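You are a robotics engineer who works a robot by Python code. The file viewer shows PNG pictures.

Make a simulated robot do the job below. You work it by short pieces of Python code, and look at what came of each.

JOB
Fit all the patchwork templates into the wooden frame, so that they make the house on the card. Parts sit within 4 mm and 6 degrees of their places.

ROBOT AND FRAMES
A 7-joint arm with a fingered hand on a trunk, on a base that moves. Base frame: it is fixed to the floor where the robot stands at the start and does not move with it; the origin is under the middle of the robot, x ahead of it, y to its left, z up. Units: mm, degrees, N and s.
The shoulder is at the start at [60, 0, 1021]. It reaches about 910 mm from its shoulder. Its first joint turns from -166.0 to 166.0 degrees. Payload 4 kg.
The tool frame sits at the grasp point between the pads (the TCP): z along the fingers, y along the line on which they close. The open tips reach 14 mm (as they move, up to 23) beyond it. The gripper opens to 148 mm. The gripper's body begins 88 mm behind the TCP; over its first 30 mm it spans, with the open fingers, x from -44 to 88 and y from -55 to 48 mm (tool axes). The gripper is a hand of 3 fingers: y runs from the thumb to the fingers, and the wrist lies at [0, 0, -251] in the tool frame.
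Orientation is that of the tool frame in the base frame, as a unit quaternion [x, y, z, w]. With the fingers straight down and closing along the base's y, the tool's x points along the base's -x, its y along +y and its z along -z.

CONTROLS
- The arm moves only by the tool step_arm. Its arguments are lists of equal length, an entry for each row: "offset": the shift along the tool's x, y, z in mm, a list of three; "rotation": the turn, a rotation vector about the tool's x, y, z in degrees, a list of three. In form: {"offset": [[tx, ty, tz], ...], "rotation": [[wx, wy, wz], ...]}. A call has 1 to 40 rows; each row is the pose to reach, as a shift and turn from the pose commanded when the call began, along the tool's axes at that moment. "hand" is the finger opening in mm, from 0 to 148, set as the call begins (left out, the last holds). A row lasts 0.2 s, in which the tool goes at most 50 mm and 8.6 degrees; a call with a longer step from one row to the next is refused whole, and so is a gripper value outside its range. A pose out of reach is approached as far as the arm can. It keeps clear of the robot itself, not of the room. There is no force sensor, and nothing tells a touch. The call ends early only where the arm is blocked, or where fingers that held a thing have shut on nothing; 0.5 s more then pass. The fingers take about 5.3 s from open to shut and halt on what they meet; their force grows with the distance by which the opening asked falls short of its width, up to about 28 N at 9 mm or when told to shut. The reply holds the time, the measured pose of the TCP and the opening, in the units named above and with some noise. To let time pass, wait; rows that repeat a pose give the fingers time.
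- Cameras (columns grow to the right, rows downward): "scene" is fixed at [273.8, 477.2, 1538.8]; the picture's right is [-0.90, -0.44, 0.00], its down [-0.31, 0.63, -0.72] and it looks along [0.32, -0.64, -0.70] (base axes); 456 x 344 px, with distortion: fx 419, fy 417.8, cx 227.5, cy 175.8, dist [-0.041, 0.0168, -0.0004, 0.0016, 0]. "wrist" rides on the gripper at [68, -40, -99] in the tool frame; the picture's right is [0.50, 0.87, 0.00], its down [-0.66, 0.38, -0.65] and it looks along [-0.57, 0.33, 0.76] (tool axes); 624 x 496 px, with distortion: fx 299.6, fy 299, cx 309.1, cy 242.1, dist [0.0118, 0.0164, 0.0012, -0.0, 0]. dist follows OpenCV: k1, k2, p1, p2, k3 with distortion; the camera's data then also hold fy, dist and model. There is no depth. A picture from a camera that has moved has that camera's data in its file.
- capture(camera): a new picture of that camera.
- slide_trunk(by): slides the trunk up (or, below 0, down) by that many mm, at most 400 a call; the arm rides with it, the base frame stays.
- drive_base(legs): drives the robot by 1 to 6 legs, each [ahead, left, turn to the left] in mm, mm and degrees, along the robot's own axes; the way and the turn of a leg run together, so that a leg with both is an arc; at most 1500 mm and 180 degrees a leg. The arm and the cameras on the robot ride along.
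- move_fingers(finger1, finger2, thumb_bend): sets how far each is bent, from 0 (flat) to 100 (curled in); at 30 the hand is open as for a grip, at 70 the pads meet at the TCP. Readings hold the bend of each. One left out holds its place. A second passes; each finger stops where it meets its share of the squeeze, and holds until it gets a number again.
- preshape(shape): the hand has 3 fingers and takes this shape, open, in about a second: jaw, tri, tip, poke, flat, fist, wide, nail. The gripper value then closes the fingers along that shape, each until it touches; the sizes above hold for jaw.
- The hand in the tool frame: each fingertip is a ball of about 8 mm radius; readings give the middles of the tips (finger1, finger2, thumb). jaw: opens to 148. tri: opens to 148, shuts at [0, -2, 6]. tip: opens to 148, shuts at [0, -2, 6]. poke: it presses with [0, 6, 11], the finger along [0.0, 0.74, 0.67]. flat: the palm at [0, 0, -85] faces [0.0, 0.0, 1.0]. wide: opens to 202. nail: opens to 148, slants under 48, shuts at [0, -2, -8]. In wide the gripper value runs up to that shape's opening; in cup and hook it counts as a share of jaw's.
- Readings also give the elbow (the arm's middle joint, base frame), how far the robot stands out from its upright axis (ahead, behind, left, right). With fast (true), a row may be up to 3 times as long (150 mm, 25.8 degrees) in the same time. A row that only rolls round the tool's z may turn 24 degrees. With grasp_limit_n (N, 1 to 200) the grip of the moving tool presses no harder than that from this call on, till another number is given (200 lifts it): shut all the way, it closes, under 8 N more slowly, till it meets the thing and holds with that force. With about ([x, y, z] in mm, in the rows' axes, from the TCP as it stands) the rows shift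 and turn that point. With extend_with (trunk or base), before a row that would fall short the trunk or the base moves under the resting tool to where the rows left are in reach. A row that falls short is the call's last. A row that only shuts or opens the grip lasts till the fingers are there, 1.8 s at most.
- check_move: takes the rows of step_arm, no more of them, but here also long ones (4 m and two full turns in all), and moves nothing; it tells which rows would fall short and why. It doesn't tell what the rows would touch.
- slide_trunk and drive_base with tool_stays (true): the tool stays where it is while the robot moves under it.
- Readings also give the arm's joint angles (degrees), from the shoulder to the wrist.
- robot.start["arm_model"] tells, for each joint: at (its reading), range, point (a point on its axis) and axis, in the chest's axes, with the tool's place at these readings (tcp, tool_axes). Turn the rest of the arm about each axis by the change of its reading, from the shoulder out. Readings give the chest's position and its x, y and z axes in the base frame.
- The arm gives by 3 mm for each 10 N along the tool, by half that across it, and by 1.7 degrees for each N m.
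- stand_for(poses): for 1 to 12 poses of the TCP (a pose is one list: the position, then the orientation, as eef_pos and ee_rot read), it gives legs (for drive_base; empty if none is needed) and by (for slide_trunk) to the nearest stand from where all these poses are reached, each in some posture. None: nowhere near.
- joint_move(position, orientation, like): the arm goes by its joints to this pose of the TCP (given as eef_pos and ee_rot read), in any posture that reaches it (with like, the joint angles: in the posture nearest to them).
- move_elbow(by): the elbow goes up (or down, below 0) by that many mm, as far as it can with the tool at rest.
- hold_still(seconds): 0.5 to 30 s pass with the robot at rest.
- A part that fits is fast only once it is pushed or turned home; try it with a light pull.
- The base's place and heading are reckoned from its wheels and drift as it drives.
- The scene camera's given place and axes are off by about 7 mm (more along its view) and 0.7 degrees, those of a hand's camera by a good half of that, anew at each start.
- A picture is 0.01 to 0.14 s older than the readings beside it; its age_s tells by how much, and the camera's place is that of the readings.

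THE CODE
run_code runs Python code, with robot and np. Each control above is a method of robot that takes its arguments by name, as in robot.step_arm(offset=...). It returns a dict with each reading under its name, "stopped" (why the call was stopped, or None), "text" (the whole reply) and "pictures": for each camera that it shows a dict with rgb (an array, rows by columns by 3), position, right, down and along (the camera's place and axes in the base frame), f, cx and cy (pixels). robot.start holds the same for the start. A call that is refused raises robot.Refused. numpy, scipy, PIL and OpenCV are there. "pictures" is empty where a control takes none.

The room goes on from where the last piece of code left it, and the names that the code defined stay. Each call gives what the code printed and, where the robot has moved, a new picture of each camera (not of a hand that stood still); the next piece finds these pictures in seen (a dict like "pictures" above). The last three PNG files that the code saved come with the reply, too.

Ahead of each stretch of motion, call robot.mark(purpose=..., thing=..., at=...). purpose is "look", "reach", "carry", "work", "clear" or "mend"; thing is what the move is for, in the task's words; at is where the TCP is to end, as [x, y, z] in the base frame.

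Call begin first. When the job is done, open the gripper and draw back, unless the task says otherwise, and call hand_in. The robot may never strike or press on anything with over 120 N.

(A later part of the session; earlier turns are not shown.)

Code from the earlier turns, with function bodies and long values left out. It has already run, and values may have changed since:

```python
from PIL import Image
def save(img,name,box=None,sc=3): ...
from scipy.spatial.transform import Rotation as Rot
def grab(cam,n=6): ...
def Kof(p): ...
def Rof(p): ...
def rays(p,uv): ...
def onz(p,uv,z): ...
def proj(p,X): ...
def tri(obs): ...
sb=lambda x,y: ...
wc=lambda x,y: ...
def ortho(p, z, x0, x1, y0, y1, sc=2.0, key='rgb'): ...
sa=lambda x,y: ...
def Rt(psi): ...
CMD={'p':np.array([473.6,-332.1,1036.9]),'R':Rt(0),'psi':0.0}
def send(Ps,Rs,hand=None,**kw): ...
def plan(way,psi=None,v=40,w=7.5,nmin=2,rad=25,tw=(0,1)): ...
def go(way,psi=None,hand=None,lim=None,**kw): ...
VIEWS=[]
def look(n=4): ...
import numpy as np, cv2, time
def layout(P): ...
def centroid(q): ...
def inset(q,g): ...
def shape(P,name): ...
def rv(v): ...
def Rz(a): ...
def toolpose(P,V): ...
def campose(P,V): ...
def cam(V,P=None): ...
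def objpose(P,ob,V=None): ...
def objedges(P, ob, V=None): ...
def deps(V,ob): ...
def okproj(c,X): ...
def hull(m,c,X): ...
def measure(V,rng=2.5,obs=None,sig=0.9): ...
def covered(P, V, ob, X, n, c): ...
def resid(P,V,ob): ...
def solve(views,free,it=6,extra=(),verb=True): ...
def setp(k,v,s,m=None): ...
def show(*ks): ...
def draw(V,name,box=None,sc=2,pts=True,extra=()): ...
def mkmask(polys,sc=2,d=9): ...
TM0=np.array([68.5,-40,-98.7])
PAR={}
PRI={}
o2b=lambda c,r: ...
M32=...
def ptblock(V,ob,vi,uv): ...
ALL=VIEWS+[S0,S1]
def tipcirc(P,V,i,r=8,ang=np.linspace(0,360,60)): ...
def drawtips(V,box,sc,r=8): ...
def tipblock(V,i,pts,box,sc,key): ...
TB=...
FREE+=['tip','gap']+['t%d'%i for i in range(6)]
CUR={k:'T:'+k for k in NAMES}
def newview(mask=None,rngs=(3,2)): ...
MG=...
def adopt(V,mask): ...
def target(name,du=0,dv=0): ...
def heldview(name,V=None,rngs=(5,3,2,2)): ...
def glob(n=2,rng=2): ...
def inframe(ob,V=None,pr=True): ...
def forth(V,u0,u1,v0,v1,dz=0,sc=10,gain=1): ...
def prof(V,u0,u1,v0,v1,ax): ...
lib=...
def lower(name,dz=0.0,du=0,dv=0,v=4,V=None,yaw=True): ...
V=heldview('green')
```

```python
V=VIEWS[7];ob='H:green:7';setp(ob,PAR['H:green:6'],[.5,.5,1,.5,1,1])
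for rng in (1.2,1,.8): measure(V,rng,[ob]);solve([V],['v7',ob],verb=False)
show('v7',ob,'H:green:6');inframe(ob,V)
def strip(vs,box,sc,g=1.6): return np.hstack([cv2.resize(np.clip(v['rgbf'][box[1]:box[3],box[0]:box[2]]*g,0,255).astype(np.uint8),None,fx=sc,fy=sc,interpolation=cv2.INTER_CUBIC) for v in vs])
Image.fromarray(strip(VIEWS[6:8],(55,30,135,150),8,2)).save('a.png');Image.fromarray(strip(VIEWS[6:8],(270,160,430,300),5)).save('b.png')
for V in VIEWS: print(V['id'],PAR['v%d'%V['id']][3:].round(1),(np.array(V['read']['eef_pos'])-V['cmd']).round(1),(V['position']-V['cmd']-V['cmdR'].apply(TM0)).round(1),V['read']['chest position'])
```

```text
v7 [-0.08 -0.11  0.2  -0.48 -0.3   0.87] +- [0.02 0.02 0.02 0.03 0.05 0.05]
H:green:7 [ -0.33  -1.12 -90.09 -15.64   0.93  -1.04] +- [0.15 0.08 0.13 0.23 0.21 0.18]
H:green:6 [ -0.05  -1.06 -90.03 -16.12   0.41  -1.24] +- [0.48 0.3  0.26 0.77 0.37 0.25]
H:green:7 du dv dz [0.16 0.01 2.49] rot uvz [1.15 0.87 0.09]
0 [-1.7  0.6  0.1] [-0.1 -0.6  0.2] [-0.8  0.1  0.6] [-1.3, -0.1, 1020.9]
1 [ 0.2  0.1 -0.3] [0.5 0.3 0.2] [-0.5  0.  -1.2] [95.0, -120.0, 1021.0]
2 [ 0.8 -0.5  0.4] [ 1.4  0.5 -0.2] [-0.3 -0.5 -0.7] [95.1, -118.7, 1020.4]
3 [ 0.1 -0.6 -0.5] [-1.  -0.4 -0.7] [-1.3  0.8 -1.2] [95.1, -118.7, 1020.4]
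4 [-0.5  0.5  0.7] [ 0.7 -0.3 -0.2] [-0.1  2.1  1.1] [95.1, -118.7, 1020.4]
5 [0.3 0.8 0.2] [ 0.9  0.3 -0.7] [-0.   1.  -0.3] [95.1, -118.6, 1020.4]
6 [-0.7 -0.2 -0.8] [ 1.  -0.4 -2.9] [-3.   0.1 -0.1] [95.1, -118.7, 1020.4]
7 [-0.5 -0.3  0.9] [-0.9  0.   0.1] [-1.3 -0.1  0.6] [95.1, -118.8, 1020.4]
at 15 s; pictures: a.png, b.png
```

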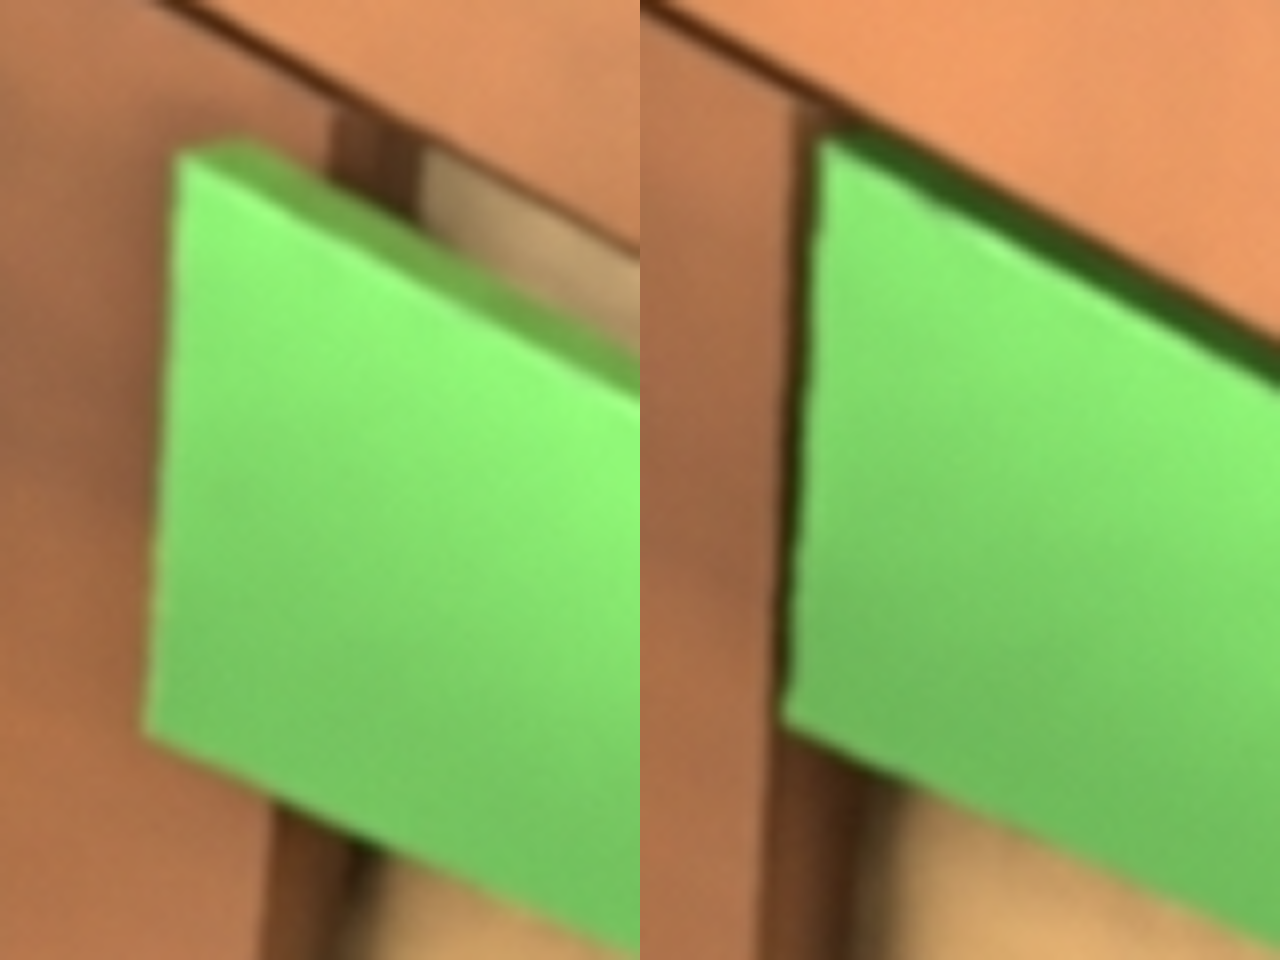

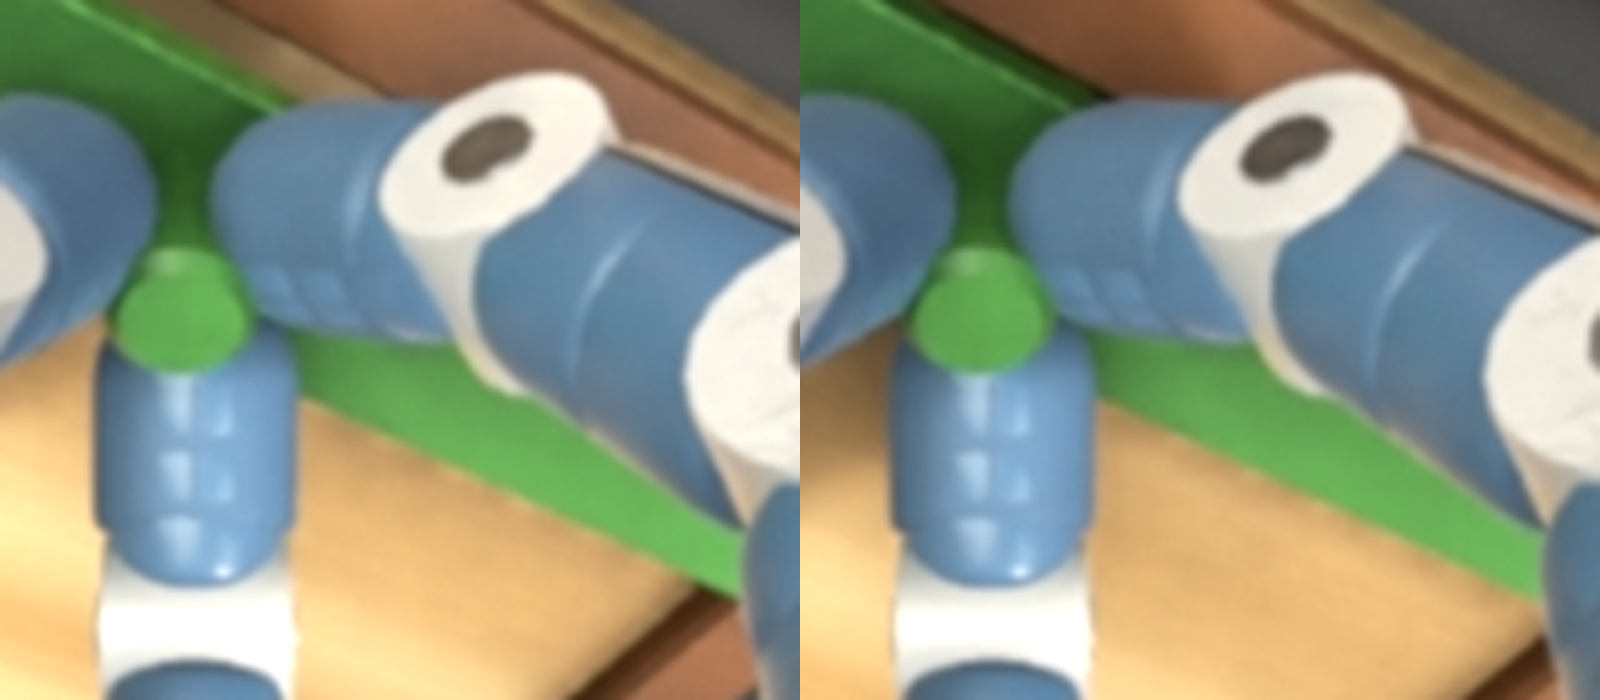

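```python
def heldview2(name):
    V=look();old=CUR[name];ob='H:%s:%d'%(name,V['id']);setp(ob,PAR[old],[.7,.7,1.5,.7,1.5,1.5]);CUR[name]=ob;adopt(V,MG);FREE.append(ob)
    PAR['v%d'%V['id']][:]=PAR['v%d'%(V['id']-1)]
    for rng in (4,3,2,1.5): measure(V,rng,[o for o in V['objs'] if o!=ob]);solve([V],['v%d'%V['id']],verb=False)
    for rng in (1.6,1.2,1): measure(V,rng,[ob]);solve([V],['v%d'%V['id'],ob],verb=False)
    show('v%d'%V['id'],ob);inframe(ob,V);return V
def nudge(du,dv,dz,da=0,**kw): return go([CMD['p']+objpose(PAR,'frame')[0]@[du,dv,dz]],psi=CMD['psi']+da,v=3,**kw)
nudge(.35,0,-2.0)
V=heldview2('green')
Image.fromarray(strip(VIEWS[6:9],(55,30,135,150),6,2)).save('a.png');Image.fromarray(strip(VIEWS[7:9],(270,160,430,300),5)).save('b.png')
```

```text
t 15.7 stop None cmd [ 435.3 -256.3  799. ] err [-0.9  2.  -0.2] [-0.13 -0.22  0.04] w 8.6 tips [[9.3, 5.1, 5.1], [-9.2, 4.9, 5.0], [-0.1, -12.9, 6.4]] q [30.8, 18.7, 5.4, 136.8, -4.4, 24.4, -104.7] trunk [-456.0, 134.0]
v8 [-0.11 -0.08  0.17 -0.66  0.91  0.43] +- [0.02 0.01 0.01 0.02 0.05 0.05]
H:green:8 [ -0.04  -1.3  -89.9  -15.99   0.39  -0.06] +- [0.17 0.09 0.16 0.26 0.24 0.18]
H:green:8 du dv dz [-0.48 -0.03 -0.29] rot uvz [0.15 0.29 0.24]
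at 16 s; pictures: scene, wrist, a.png, b.png
```

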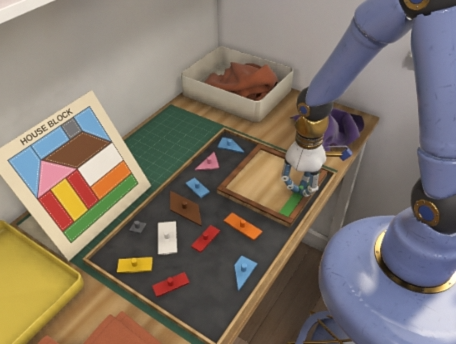

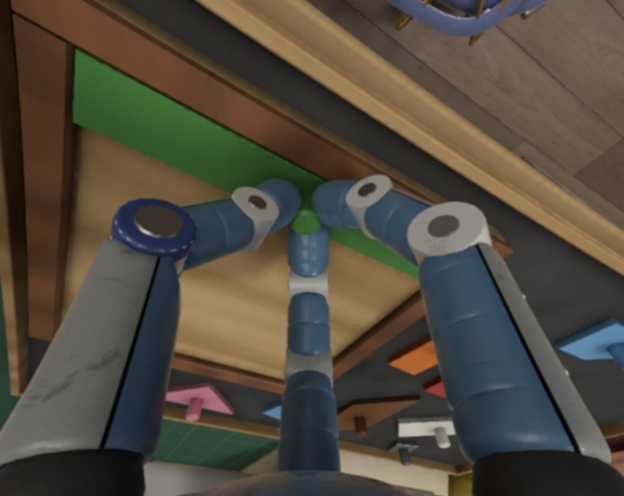

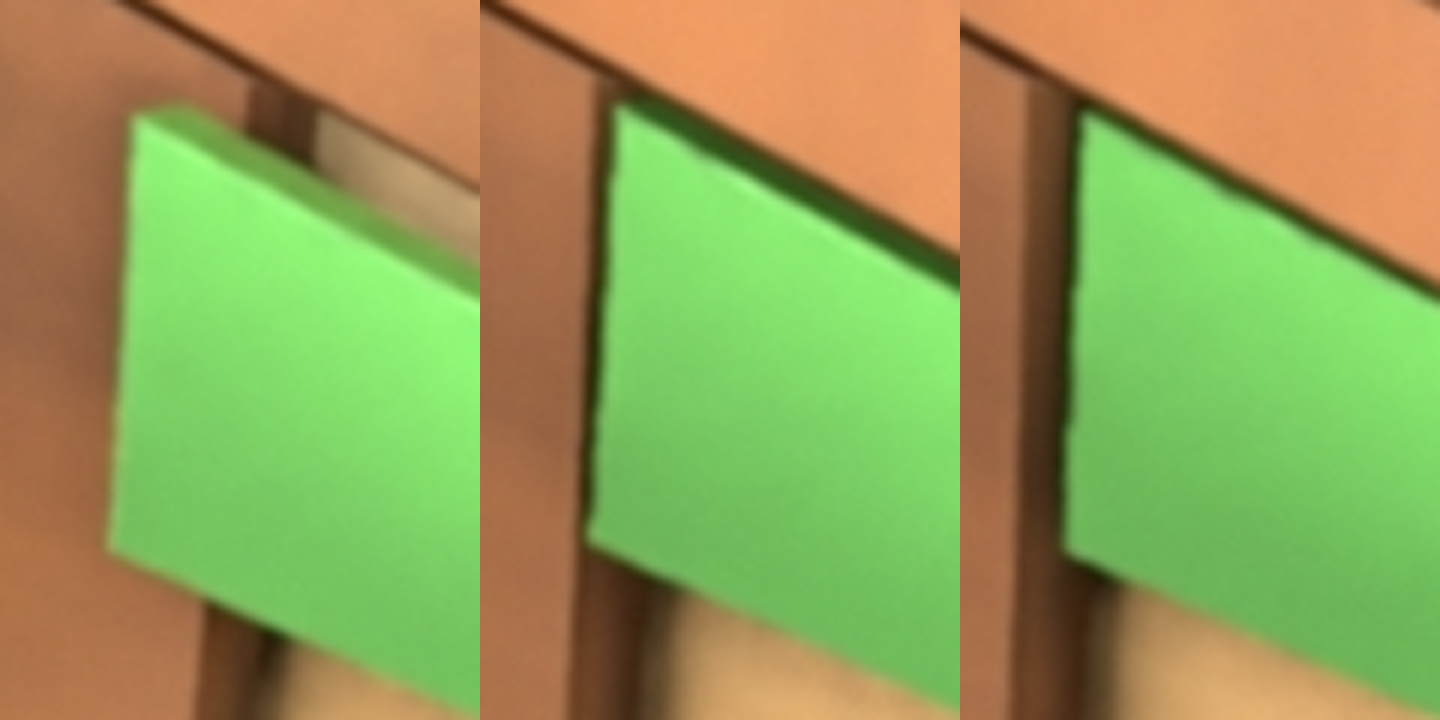

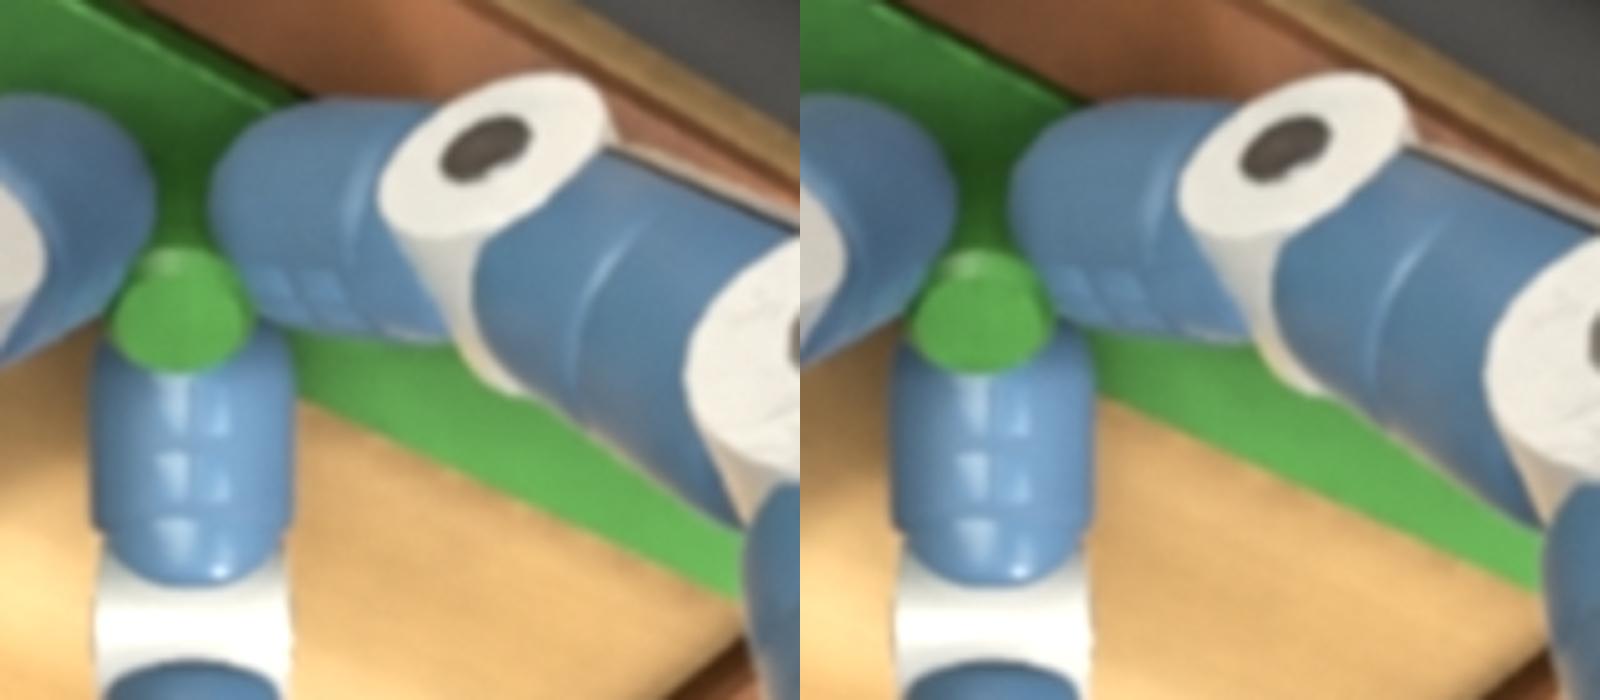

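```python
M26=np.maximum(M32,mkmask([np.array(q)+[dx,dy] for q,dx,dy in (([(0,770),(105,470),(125,410),(200,372),(285,388),(400,362),(450,345),(500,328),(545,355),(550,400),(490,440),(460,480),(420,485),(298,530),(305,620),(298,890),(285,992),(0,992)],20,8),([(683,385),(700,340),(780,328),(830,315),(865,345),(950,385),(1030,380),(1080,430),(1082,480),(1140,600),(1248,860),(1248,992),(945,992),(925,800),(905,510),(800,455),(770,430),(700,420)],-20,8),([(580,510),(618,480),(656,510),(680,945),(562,945)],0,-20))]))
PAR['zf'][0]=783.4;PRI['zf']=(np.array([783.4]),np.array(2.));FREE.append('zf')
LAB={'green':'green template (grass)','redL':'red template (left of the door)','redR':'red template (right of the door)','yellow':'yellow template (door)','orange':'orange template (lower wall)','white':'white template (upper wall)','gable':'pink template (gable)','roof':'brown template (roof)','skyL':'blue template (left sky)','skyM':'blue template (middle sky)','skyR':'blue template (right sky)','chim':'grey template (chimney)'}
fl=lambda p:[round(float(x),1) for x in p]
def release(name,op=24,z=832):
    V=VIEWS[-1];R,t=objpose(PAR,CUR[name],V);ob='F:%s:%d'%(name,V['id']+1)
    setp(ob,[t[0],t[1],np.degrees(np.arctan2(R[1,0],R[0,0])),0,0,0],[2,2,2,.3,.3,.3]);CUR[name]=ob;FREE.append(ob)
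    robot.mark(purpose="clear",thing=LAB[name],at=fl([*CMD['p'][:2],z]))
    Ps,_=plan([[*CMD['p'][:2],z]],v=16);Ps=[CMD['p']]*3+Ps
    send(Ps,[CMD['R']]*len(Ps),hand=op)
    V=newview(M26)
    for rng in(1.5,1): measure(V,rng);solve([V],['v%d'%V['id'],ob],verb=False)
    show('v%d'%V['id']);inframe(ob,V);return V
def approach(name,psip,z=812,op=26):
    x=PAR[CUR[name]];turn=(PAR['frame'][2]-x[2]+180)%360-180 if name!='gable' else GT;psi=psip-turn;print('pick yaw',psi)
    robot.mark(purpose="reach",thing=LAB[name],at=fl([*x[:2],788]))
    go([[*x[:2],836],[*x[:2],z]],psi=psi,hand=op,v=42,rad=22)
    V=newview(M26,(5,3,2));show('v%d'%V['id']);return V
V=release('green');draw(V,'a.png')
V=approach('redL',-7);draw(V,'b.png');
```

```text
t 18.3 stop None cmd [ 435.3 -256.3  832. ] err [ 0.9  2.3 -1.3] [-0.13 -0.22  0.04] w 24.0 tips [[17.6, 9.6, 5.2], [-17.9, 9.8, 6.1], [0.1, -20.1, 5.6]] q [31.6, 13.3, 6.5, 136.0, -3.0, 30.6, -105.6] trunk [-456.0, 134.0]
v9 [-0.08 -0.15  0.19 -0.13  2.5  -0.85] +- [0.02 0.02 0.02 0.03 0.06 0.05]
F:green:9 du dv dz [-0.53  0.03 -0.42] rot uvz [0.18 0.2  0.1 ]
pick yaw 53.115844388047975
t 21.4 stop None cmd [591.5 103.1 812. ] err [0.6 0.5 1.4] [-0.05 -0.15 -0.04] w 25.0 tips [[17.6, 9.6, 5.2], [-17.9, 9.8, 6.1], [-0.2, -20.8, 5.9]] q [-9.0, 40.2, 24.8, 97.1, -21.7, 47.5, -99.6] trunk [-456.0, 134.0]
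v10 [-0.17  0.11 -0.09  0.92 -0.41  0.99] +- [0.1  0.1  0.04 0.1  0.1  0.11]
at 21 s; pictures: scene, wrist, a.png, b.png
```

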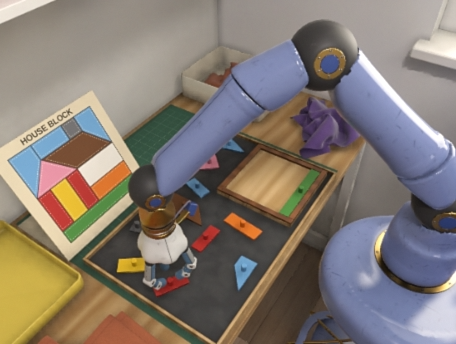

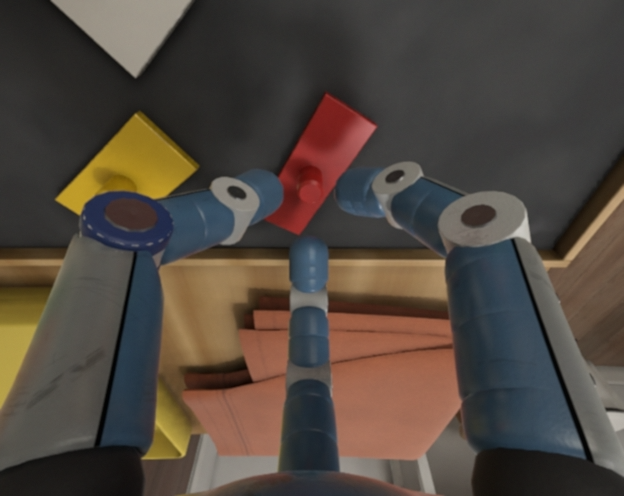

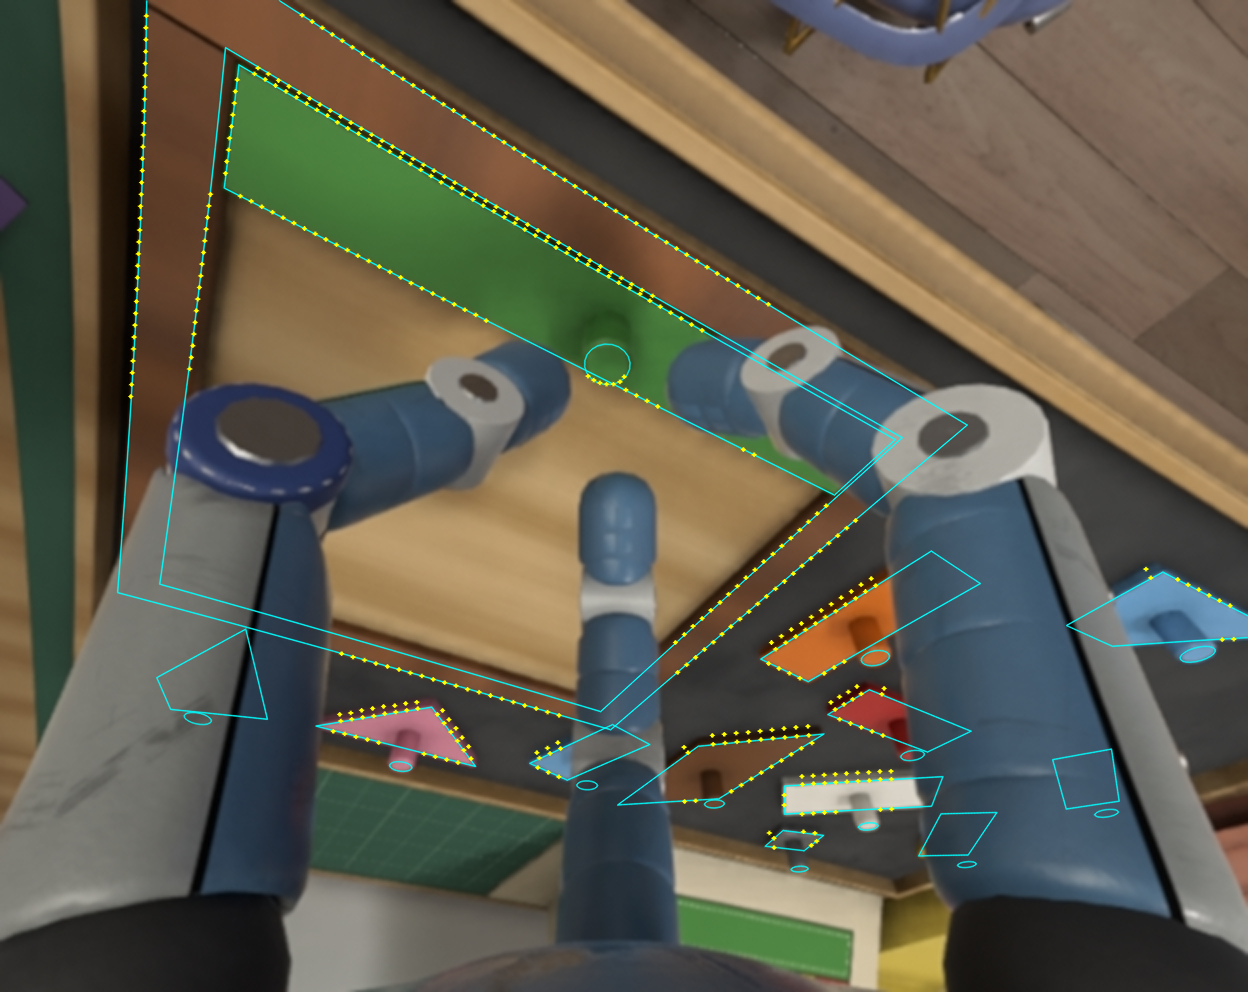

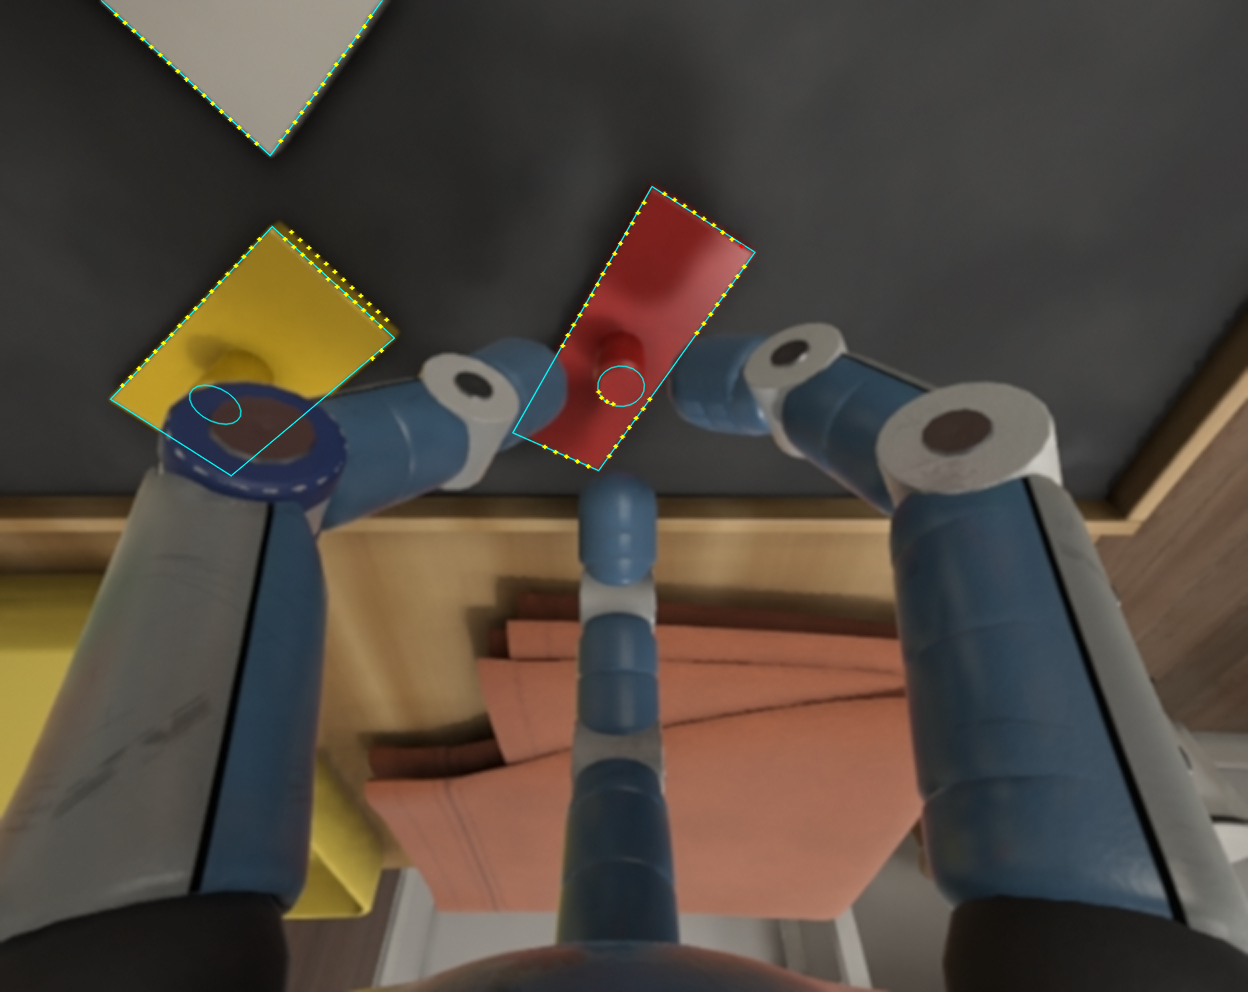

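```python
VS=[.15]*3+[.9,.9,.9]
for V in VIEWS[1:]: PRI['v%d'%V['id']]=(np.zeros(6),np.array(VS))
def glob(last=3,rng=1.2):
    for V in ALL[-last:]: measure(V,rng)
    solve(ALL,FREE,it=2,extra=TB)
glob();show('mount','zt','lay','gap','th','knob','frame','fdim','zf','bias')
def grasp(name):
    V=VIEWS[-1];x=PAR[CUR[name]];e=PAR['v%d'%V['id']][3:]
    p=np.array([x[0],x[1],PAR['zt'][0]+17.0])-e*[.8,.8,.6]
    go([p],v=9)
    V=newview(M26,(3,2,1.5));d=toolpose(PAR,V)[1]-[x[0],x[1],PAR['zt'][0]+17.0];print('off',d.round(2))
    assert np.abs(d).max()<3.5
    p=CMD['p']-d*(.7 if np.linalg.norm(d)>1 else 0)
    r=send([p]*4,[CMD['R']]*4,hand=0,grasp_limit_n=15)
    assert 6<r['width']<13
    V=heldview(name,rngs=(4,2,1.5));print('lift at grip',objpose(PAR,CUR[name],V)[1][2]-PAR['zt'][0]);return V
def carry(name,du=0,dv=0,dz=10,zc=842):
    h=PAR[CUR[name]];xy,a=target(name,du,dv);psi=a-h[2];psi=(psi-PSIP+180)%360-180+PSIP
    xy=xy-Rz(psi)[:2,:2]@h[:2];z=PAR['fdim'][2]-h[3]
    robot.mark(purpose="carry",thing=LAB[name],at=fl([*target(name)[0],z]))
    go([[*CMD['p'][:2],zc],[*xy,zc],[*xy,z+dz]],psi=psi,v=38,rad=20,tw=(.08,.95))
    V=heldview2(name);return V
PSIP=-7
G=grasp('redL');V=carry('redL',1.5,1.5);draw(G,'a.png');draw(V,'b.png');
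```

```text
n 3957 med|r| 0.41 out 0.01
mount [ 0.25  0.1  -0.07 -5.09  3.98  3.36] +- [0.05 0.07 0.08 0.3  0.25 0.39]
zt [770.95] +- [0.49]
lay [180.    27.89  61.71  90.11  44.75 110.01 140.18  25.99  57.89 100.08 150.03] +- [0.05 0.08 0.1  0.09 0.18 0.19 0.09 0.05 0.08 0.08 0.08]
gap [0.35] +- [0.03]
th [4.57] +- [0.05]
knob [ 5.37 16.59] +- [0.07 0.12]
frame [ 511.17 -266.99  -97.02] +- [0.47 0.37 0.09]
fdim [ 91.47 103.89 783.22   4.  ] +- [0.12 0.14 0.49 2.  ]
zf [782.84] +- [0.62]
bias [0.23 0.13] +- [0.02 0.03]
t 22.9 stop None cmd [590.7 103.6 787.5] err [-0.8  1.6  1.1] [-0.05 -0.15 -0.14] w 25.0 tips [[17.6, 9.6, 5.2], [-17.9, 9.8, 6.1], [-0.2, -20.8, 5.9]] q [-10.1, 42.6, 23.7, 97.9, -23.0, 44.3, -98.2] trunk [-456.0, 134.0]
off [-1.43  1.42  0.32]
t 24.1 stop None cmd [591.7 102.6 787.2] err [-2.2  1.7  0.6] [-0.05 -0.15 -0.14] w 6.1 tips [[11.7, 6.0, 6.6], [-11.1, 6.2, 5.4], [-0.3, -10.1, 5.9]] q [-10.0, 42.7, 23.7, 97.8, -23.0, 44.3, -98.3] trunk [-456.0, 134.0]
v12 [ 0.01  0.   -0.   -0.89  0.5   0.18] +- [0.13 0.12 0.1  0.27 0.33 0.43]
H:redL:12 [  0.25   2.13 -89.29 -16.46  -0.63  -0.53] +- [0.12 0.21 0.41 0.21 0.8  0.28]
lift at grip 0.00949514061494483
t 27.3 stop None cmd [ 494.5 -192.   809.7] err [1.4 1.2 0.3] [ 0.24  0.1  -0.29] w 7.1 tips [[10.6, 6.4, 6.5], [-10.1, 6.4, 5.1], [0.6, -9.1, 4.5]] q [20.8, 21.2, 10.0, 128.9, -6.8, 30.5, -87.7] trunk [-456.0, 134.0]
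v13 [ 0.31  0.15 -0.25  0.93  0.94  1.14] +- [0.01 0.03 0.02 0.06 0.05 0.08]
H:redL:13 [  0.67   2.57 -88.32 -16.38  -0.86  -1.26] +- [0.1  0.23 0.53 0.2  0.9  0.22]
H:redL:13 du dv dz [-0.06  2.69 11.24] rot uvz [ 1.05 -0.59  0.72]
at 27 s; pictures: scene, wrist, a.png, b.png
```

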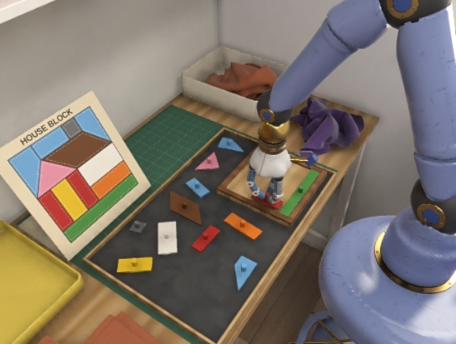

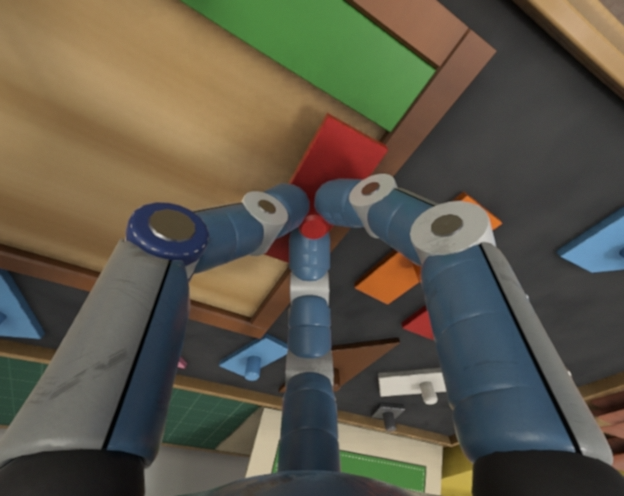

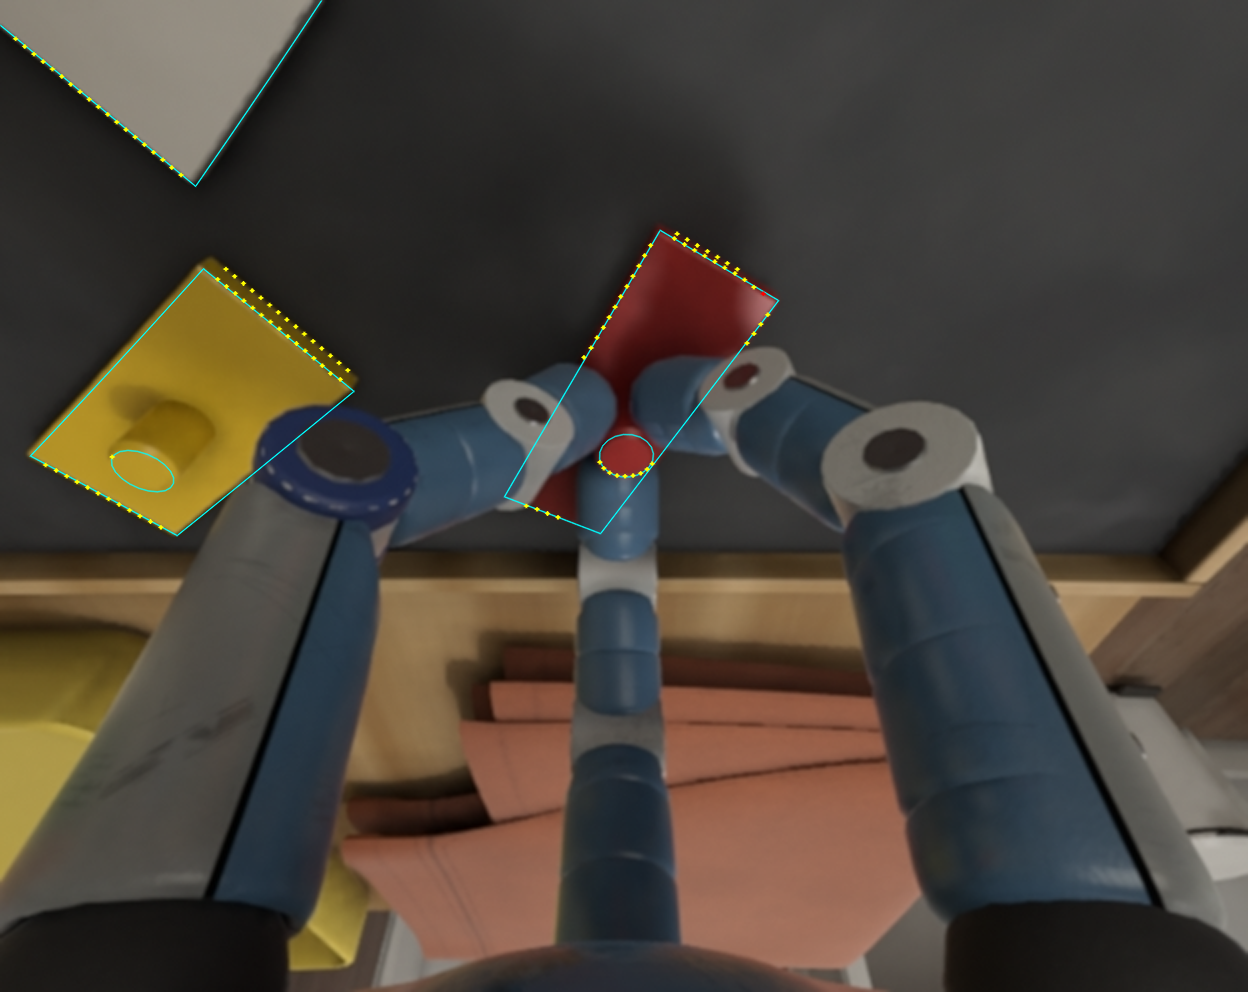

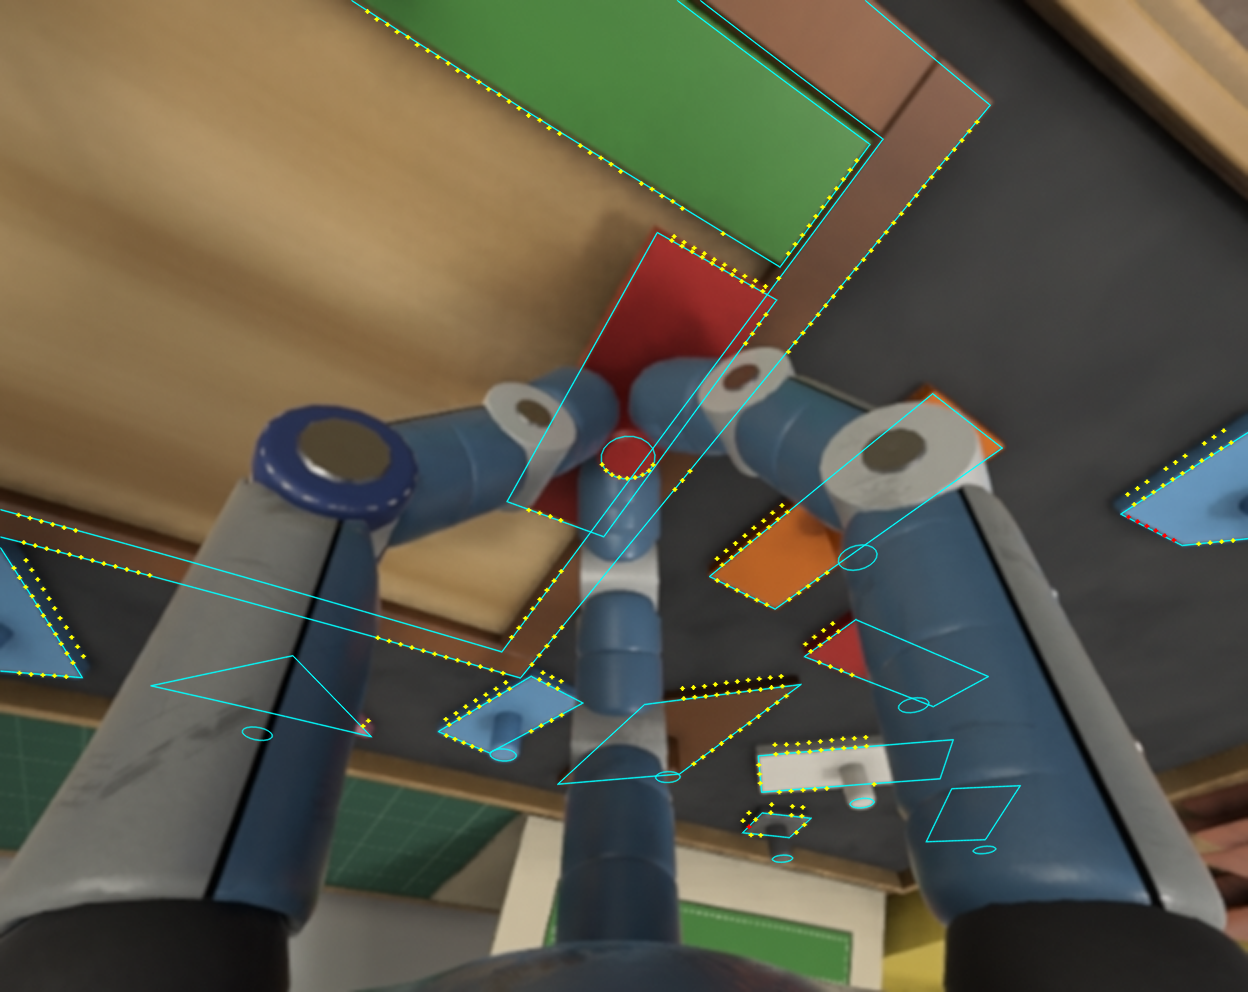

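```python
MG0=MG.copy();MG=cv2.dilate(MG0,np.ones((3,15),np.uint8))
def refit(V,rngs=(7,5,3,2,1.5,1.5),hold=(3,2,1.5),withF=False):
    vk='v%d'%V['id'];H=[o for o in V['objs'] if o[0]=='H'];rest=[o for o in V['objs'] if o[0]!='H']
    for o in H: V['obs'].pop(o,None)
    for rng in rngs: measure(V,rng,rest);solve([V],[vk],it=12,verb=False)
    if H:
        for rng in hold: measure(V,rng,H);solve([V],H,it=12,verb=False)
for V in VIEWS[11:14]:
    if V['id']>11:V['mask']=MG
    refit(V);show('v%d'%V['id'])
show('H:redL:12','H:redL:13');inframe('H:redL:13',V)
for ob in V['obs']: r=resid(PAR,V,ob);print(ob,len(r),[(int(e),round(float(np.median((r*V['obs'][ob][2])[V['obs'][ob][0]==e])),2)) for e in np.unique(V['obs'][ob][0]) if e<8])
draw(VIEWS[12],'a.png');draw(V,'b.png',(170,0,520,290),4);
```

```text
v11 [ 0.01  0.1  -0.11 -0.89  1.05  0.81] +- [0.07 0.05 0.03 0.05 0.05 0.09]
v12 [-0.01 -0.04 -0.08 -1.18  1.24  0.05] +- [0.12 0.1  0.04 0.19 0.05 0.35]
v13 [ 0.31  0.21 -0.21  1.5   0.9   1.1 ] +- [0.01 0.02 0.02 0.03 0.05 0.06]
H:redL:12 [  0.26   2.16 -89.25 -16.49  -0.57  -0.57] +- [0.12 0.22 0.43 0.21 0.85 0.35]
H:redL:13 [  0.67   2.55 -88.3  -16.37  -0.84  -1.23] +- [0.1  0.24 0.54 0.2  0.95 0.25]
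H:redL:13 du dv dz [-0.07  3.24 11.21] rot uvz [ 0.96 -0.59  0.78]
frame 70 [(0, 0.05), (2, 0.05), (3, 0.09), (7, 0.17)]
F:green:9 66 [(0, -0.44), (2, -0.63), (3, -0.74)]
T:redR 6 [(0, -0.1), (1, -0.05)]
T:orange 23 [(0, 0.05), (1, 0.15), (2, -0.06)]
T:white 22 [(0, 0.02), (1, 0.05), (2, 0.14)]
T:roof 28 [(2, 0.0), (3, -0.25)]
T:skyL 25 [(2, -0.05), (3, 0.02)]
T:skyM 23 [(0, -0.07), (1, 0.01), (2, -0.08), (3, 0.14)]
T:chim 14 [(0, 0.45), (1, -0.19), (2, 0.21), (3, -0.12)]
T:skyR 30 [(1, 0.21), (2, -0.21), (3, 0.1)]
H:redL:13 34 [(0, 0.04), (2, 0.0), (3, -0.0), (6, 0.18), (7, 0.07)]
at 27 s; pictures: a.png, b.png
```

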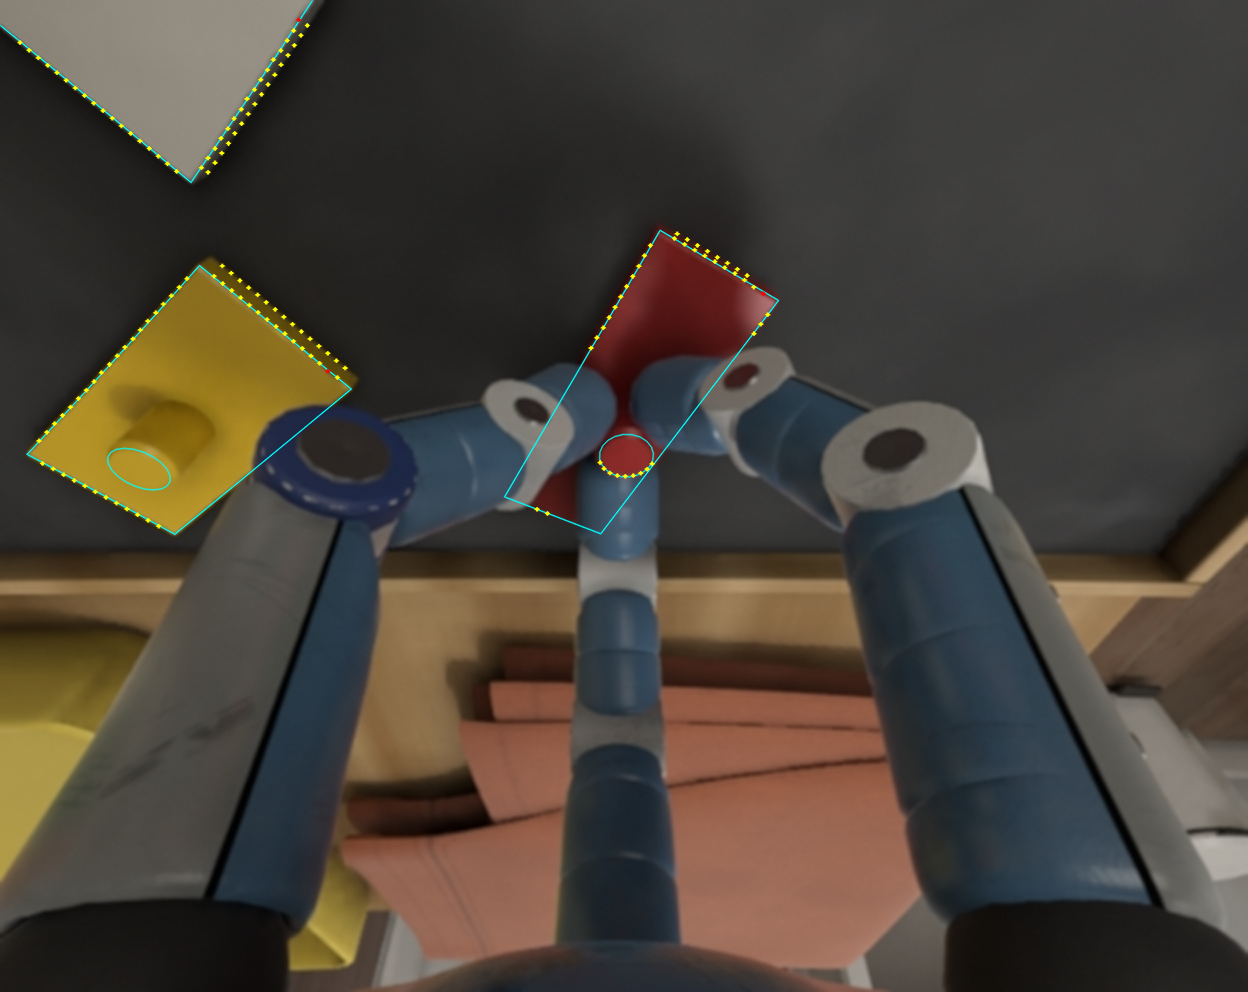

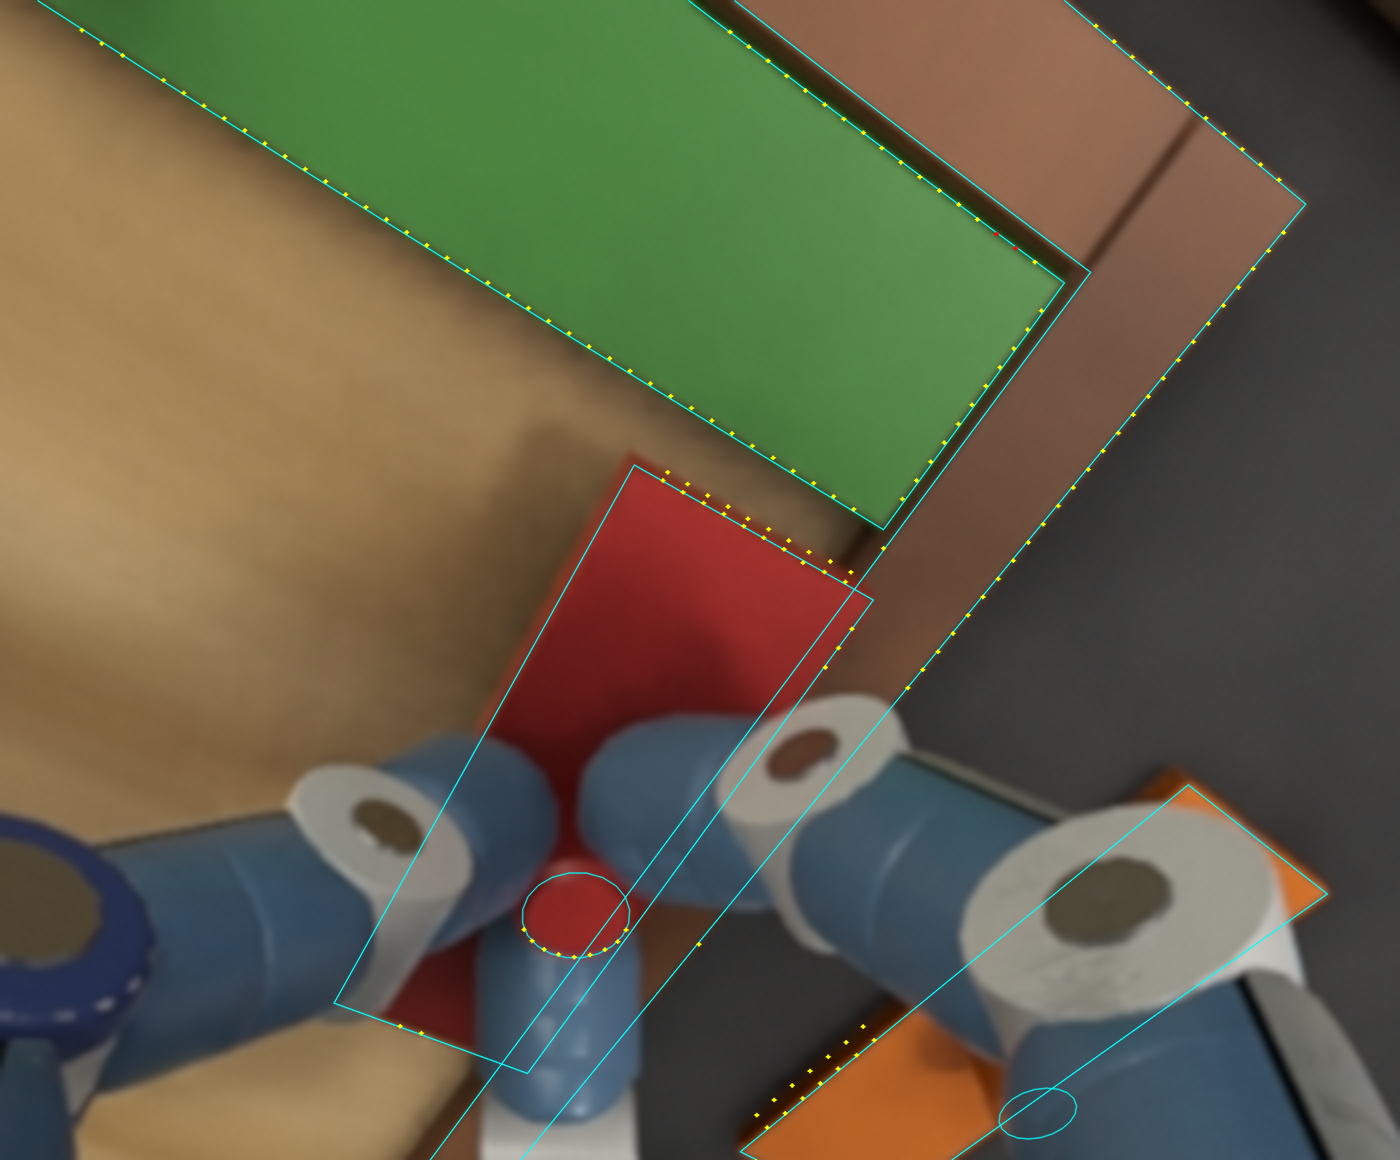

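```python
lib=lib.replace("rg=np.array([.5,-1,0])*(1.0 if w<3 else .3)","rg=np.array([.5 if ob[0]=='T' else .7,-1,0])*(1.0 if w<1.2 else .3 if w<3 else .1)")
exec(lib)
refit(VIEWS[13],(1.5,));inframe(CUR['redL'],VIEWS[13])
def heldview2(name,loose=False):
    V=look();old=CUR[name];ob='H:%s:%d'%(name,V['id']);setp(ob,PAR[old],[1,1,2,.4,1.2,1.2]);CUR[name]=ob;adopt(V,MG);FREE.append(ob)
    PAR['v%d'%V['id']][3:]=((np.array(V['read']['eef_pos'])-V['cmd'])+(V['position']-V['cmd']-V['cmdR'].apply(TM0)))*.45
    PAR['v%d'%V['id']][:3]=(Rot.from_quat(V['read']['ee_rot'])*V['cmdR'].inv()).as_rotvec(degrees=True)
    refit(V,(5,3,2,1.5,1.5),(4,3,2,1.5) if loose else (2,1.5,1.2))
    show('v%d'%V['id'],ob);inframe(ob,V);return V
lower('redL',dz=1.0,du=1.3,dv=1.3)
V=heldview2('redL');draw(V,'a.png',(170,0,520,290),4);
```

```text
H:redL:13 du dv dz [-0.14  3.27 11.16] rot uvz [ 0.97 -0.31  0.96]
t 29.0 stop None cmd [ 492.3 -193.1  799.5] err [-0.4  0.1 -0.5] [0.25 0.21 0.2 ] w 6.3 tips [[10.6, 6.4, 6.5], [-11.0, 6.3, 5.2], [-0.5, -9.2, 6.2]] q [20.8, 22.6, 9.4, 129.7, -7.3, 28.3, -87.1] trunk [-456.0, 134.0]
v14 [ 0.27  0.24  0.29 -0.33 -0.1  -0.1 ] +- [0.01 0.02 0.01 0.02 0.05 0.06]
H:redL:14 [  1.04   2.87 -88.99 -17.04   0.27  -0.5 ] +- [0.09 0.19 0.37 0.17 0.71 0.25]
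H:redL:14 du dv dz [ 2.29 -0.04 -0.83] rot uvz [ 0.23  0.5  -0.37]
at 29 s; pictures: scene, wrist, a.png
```

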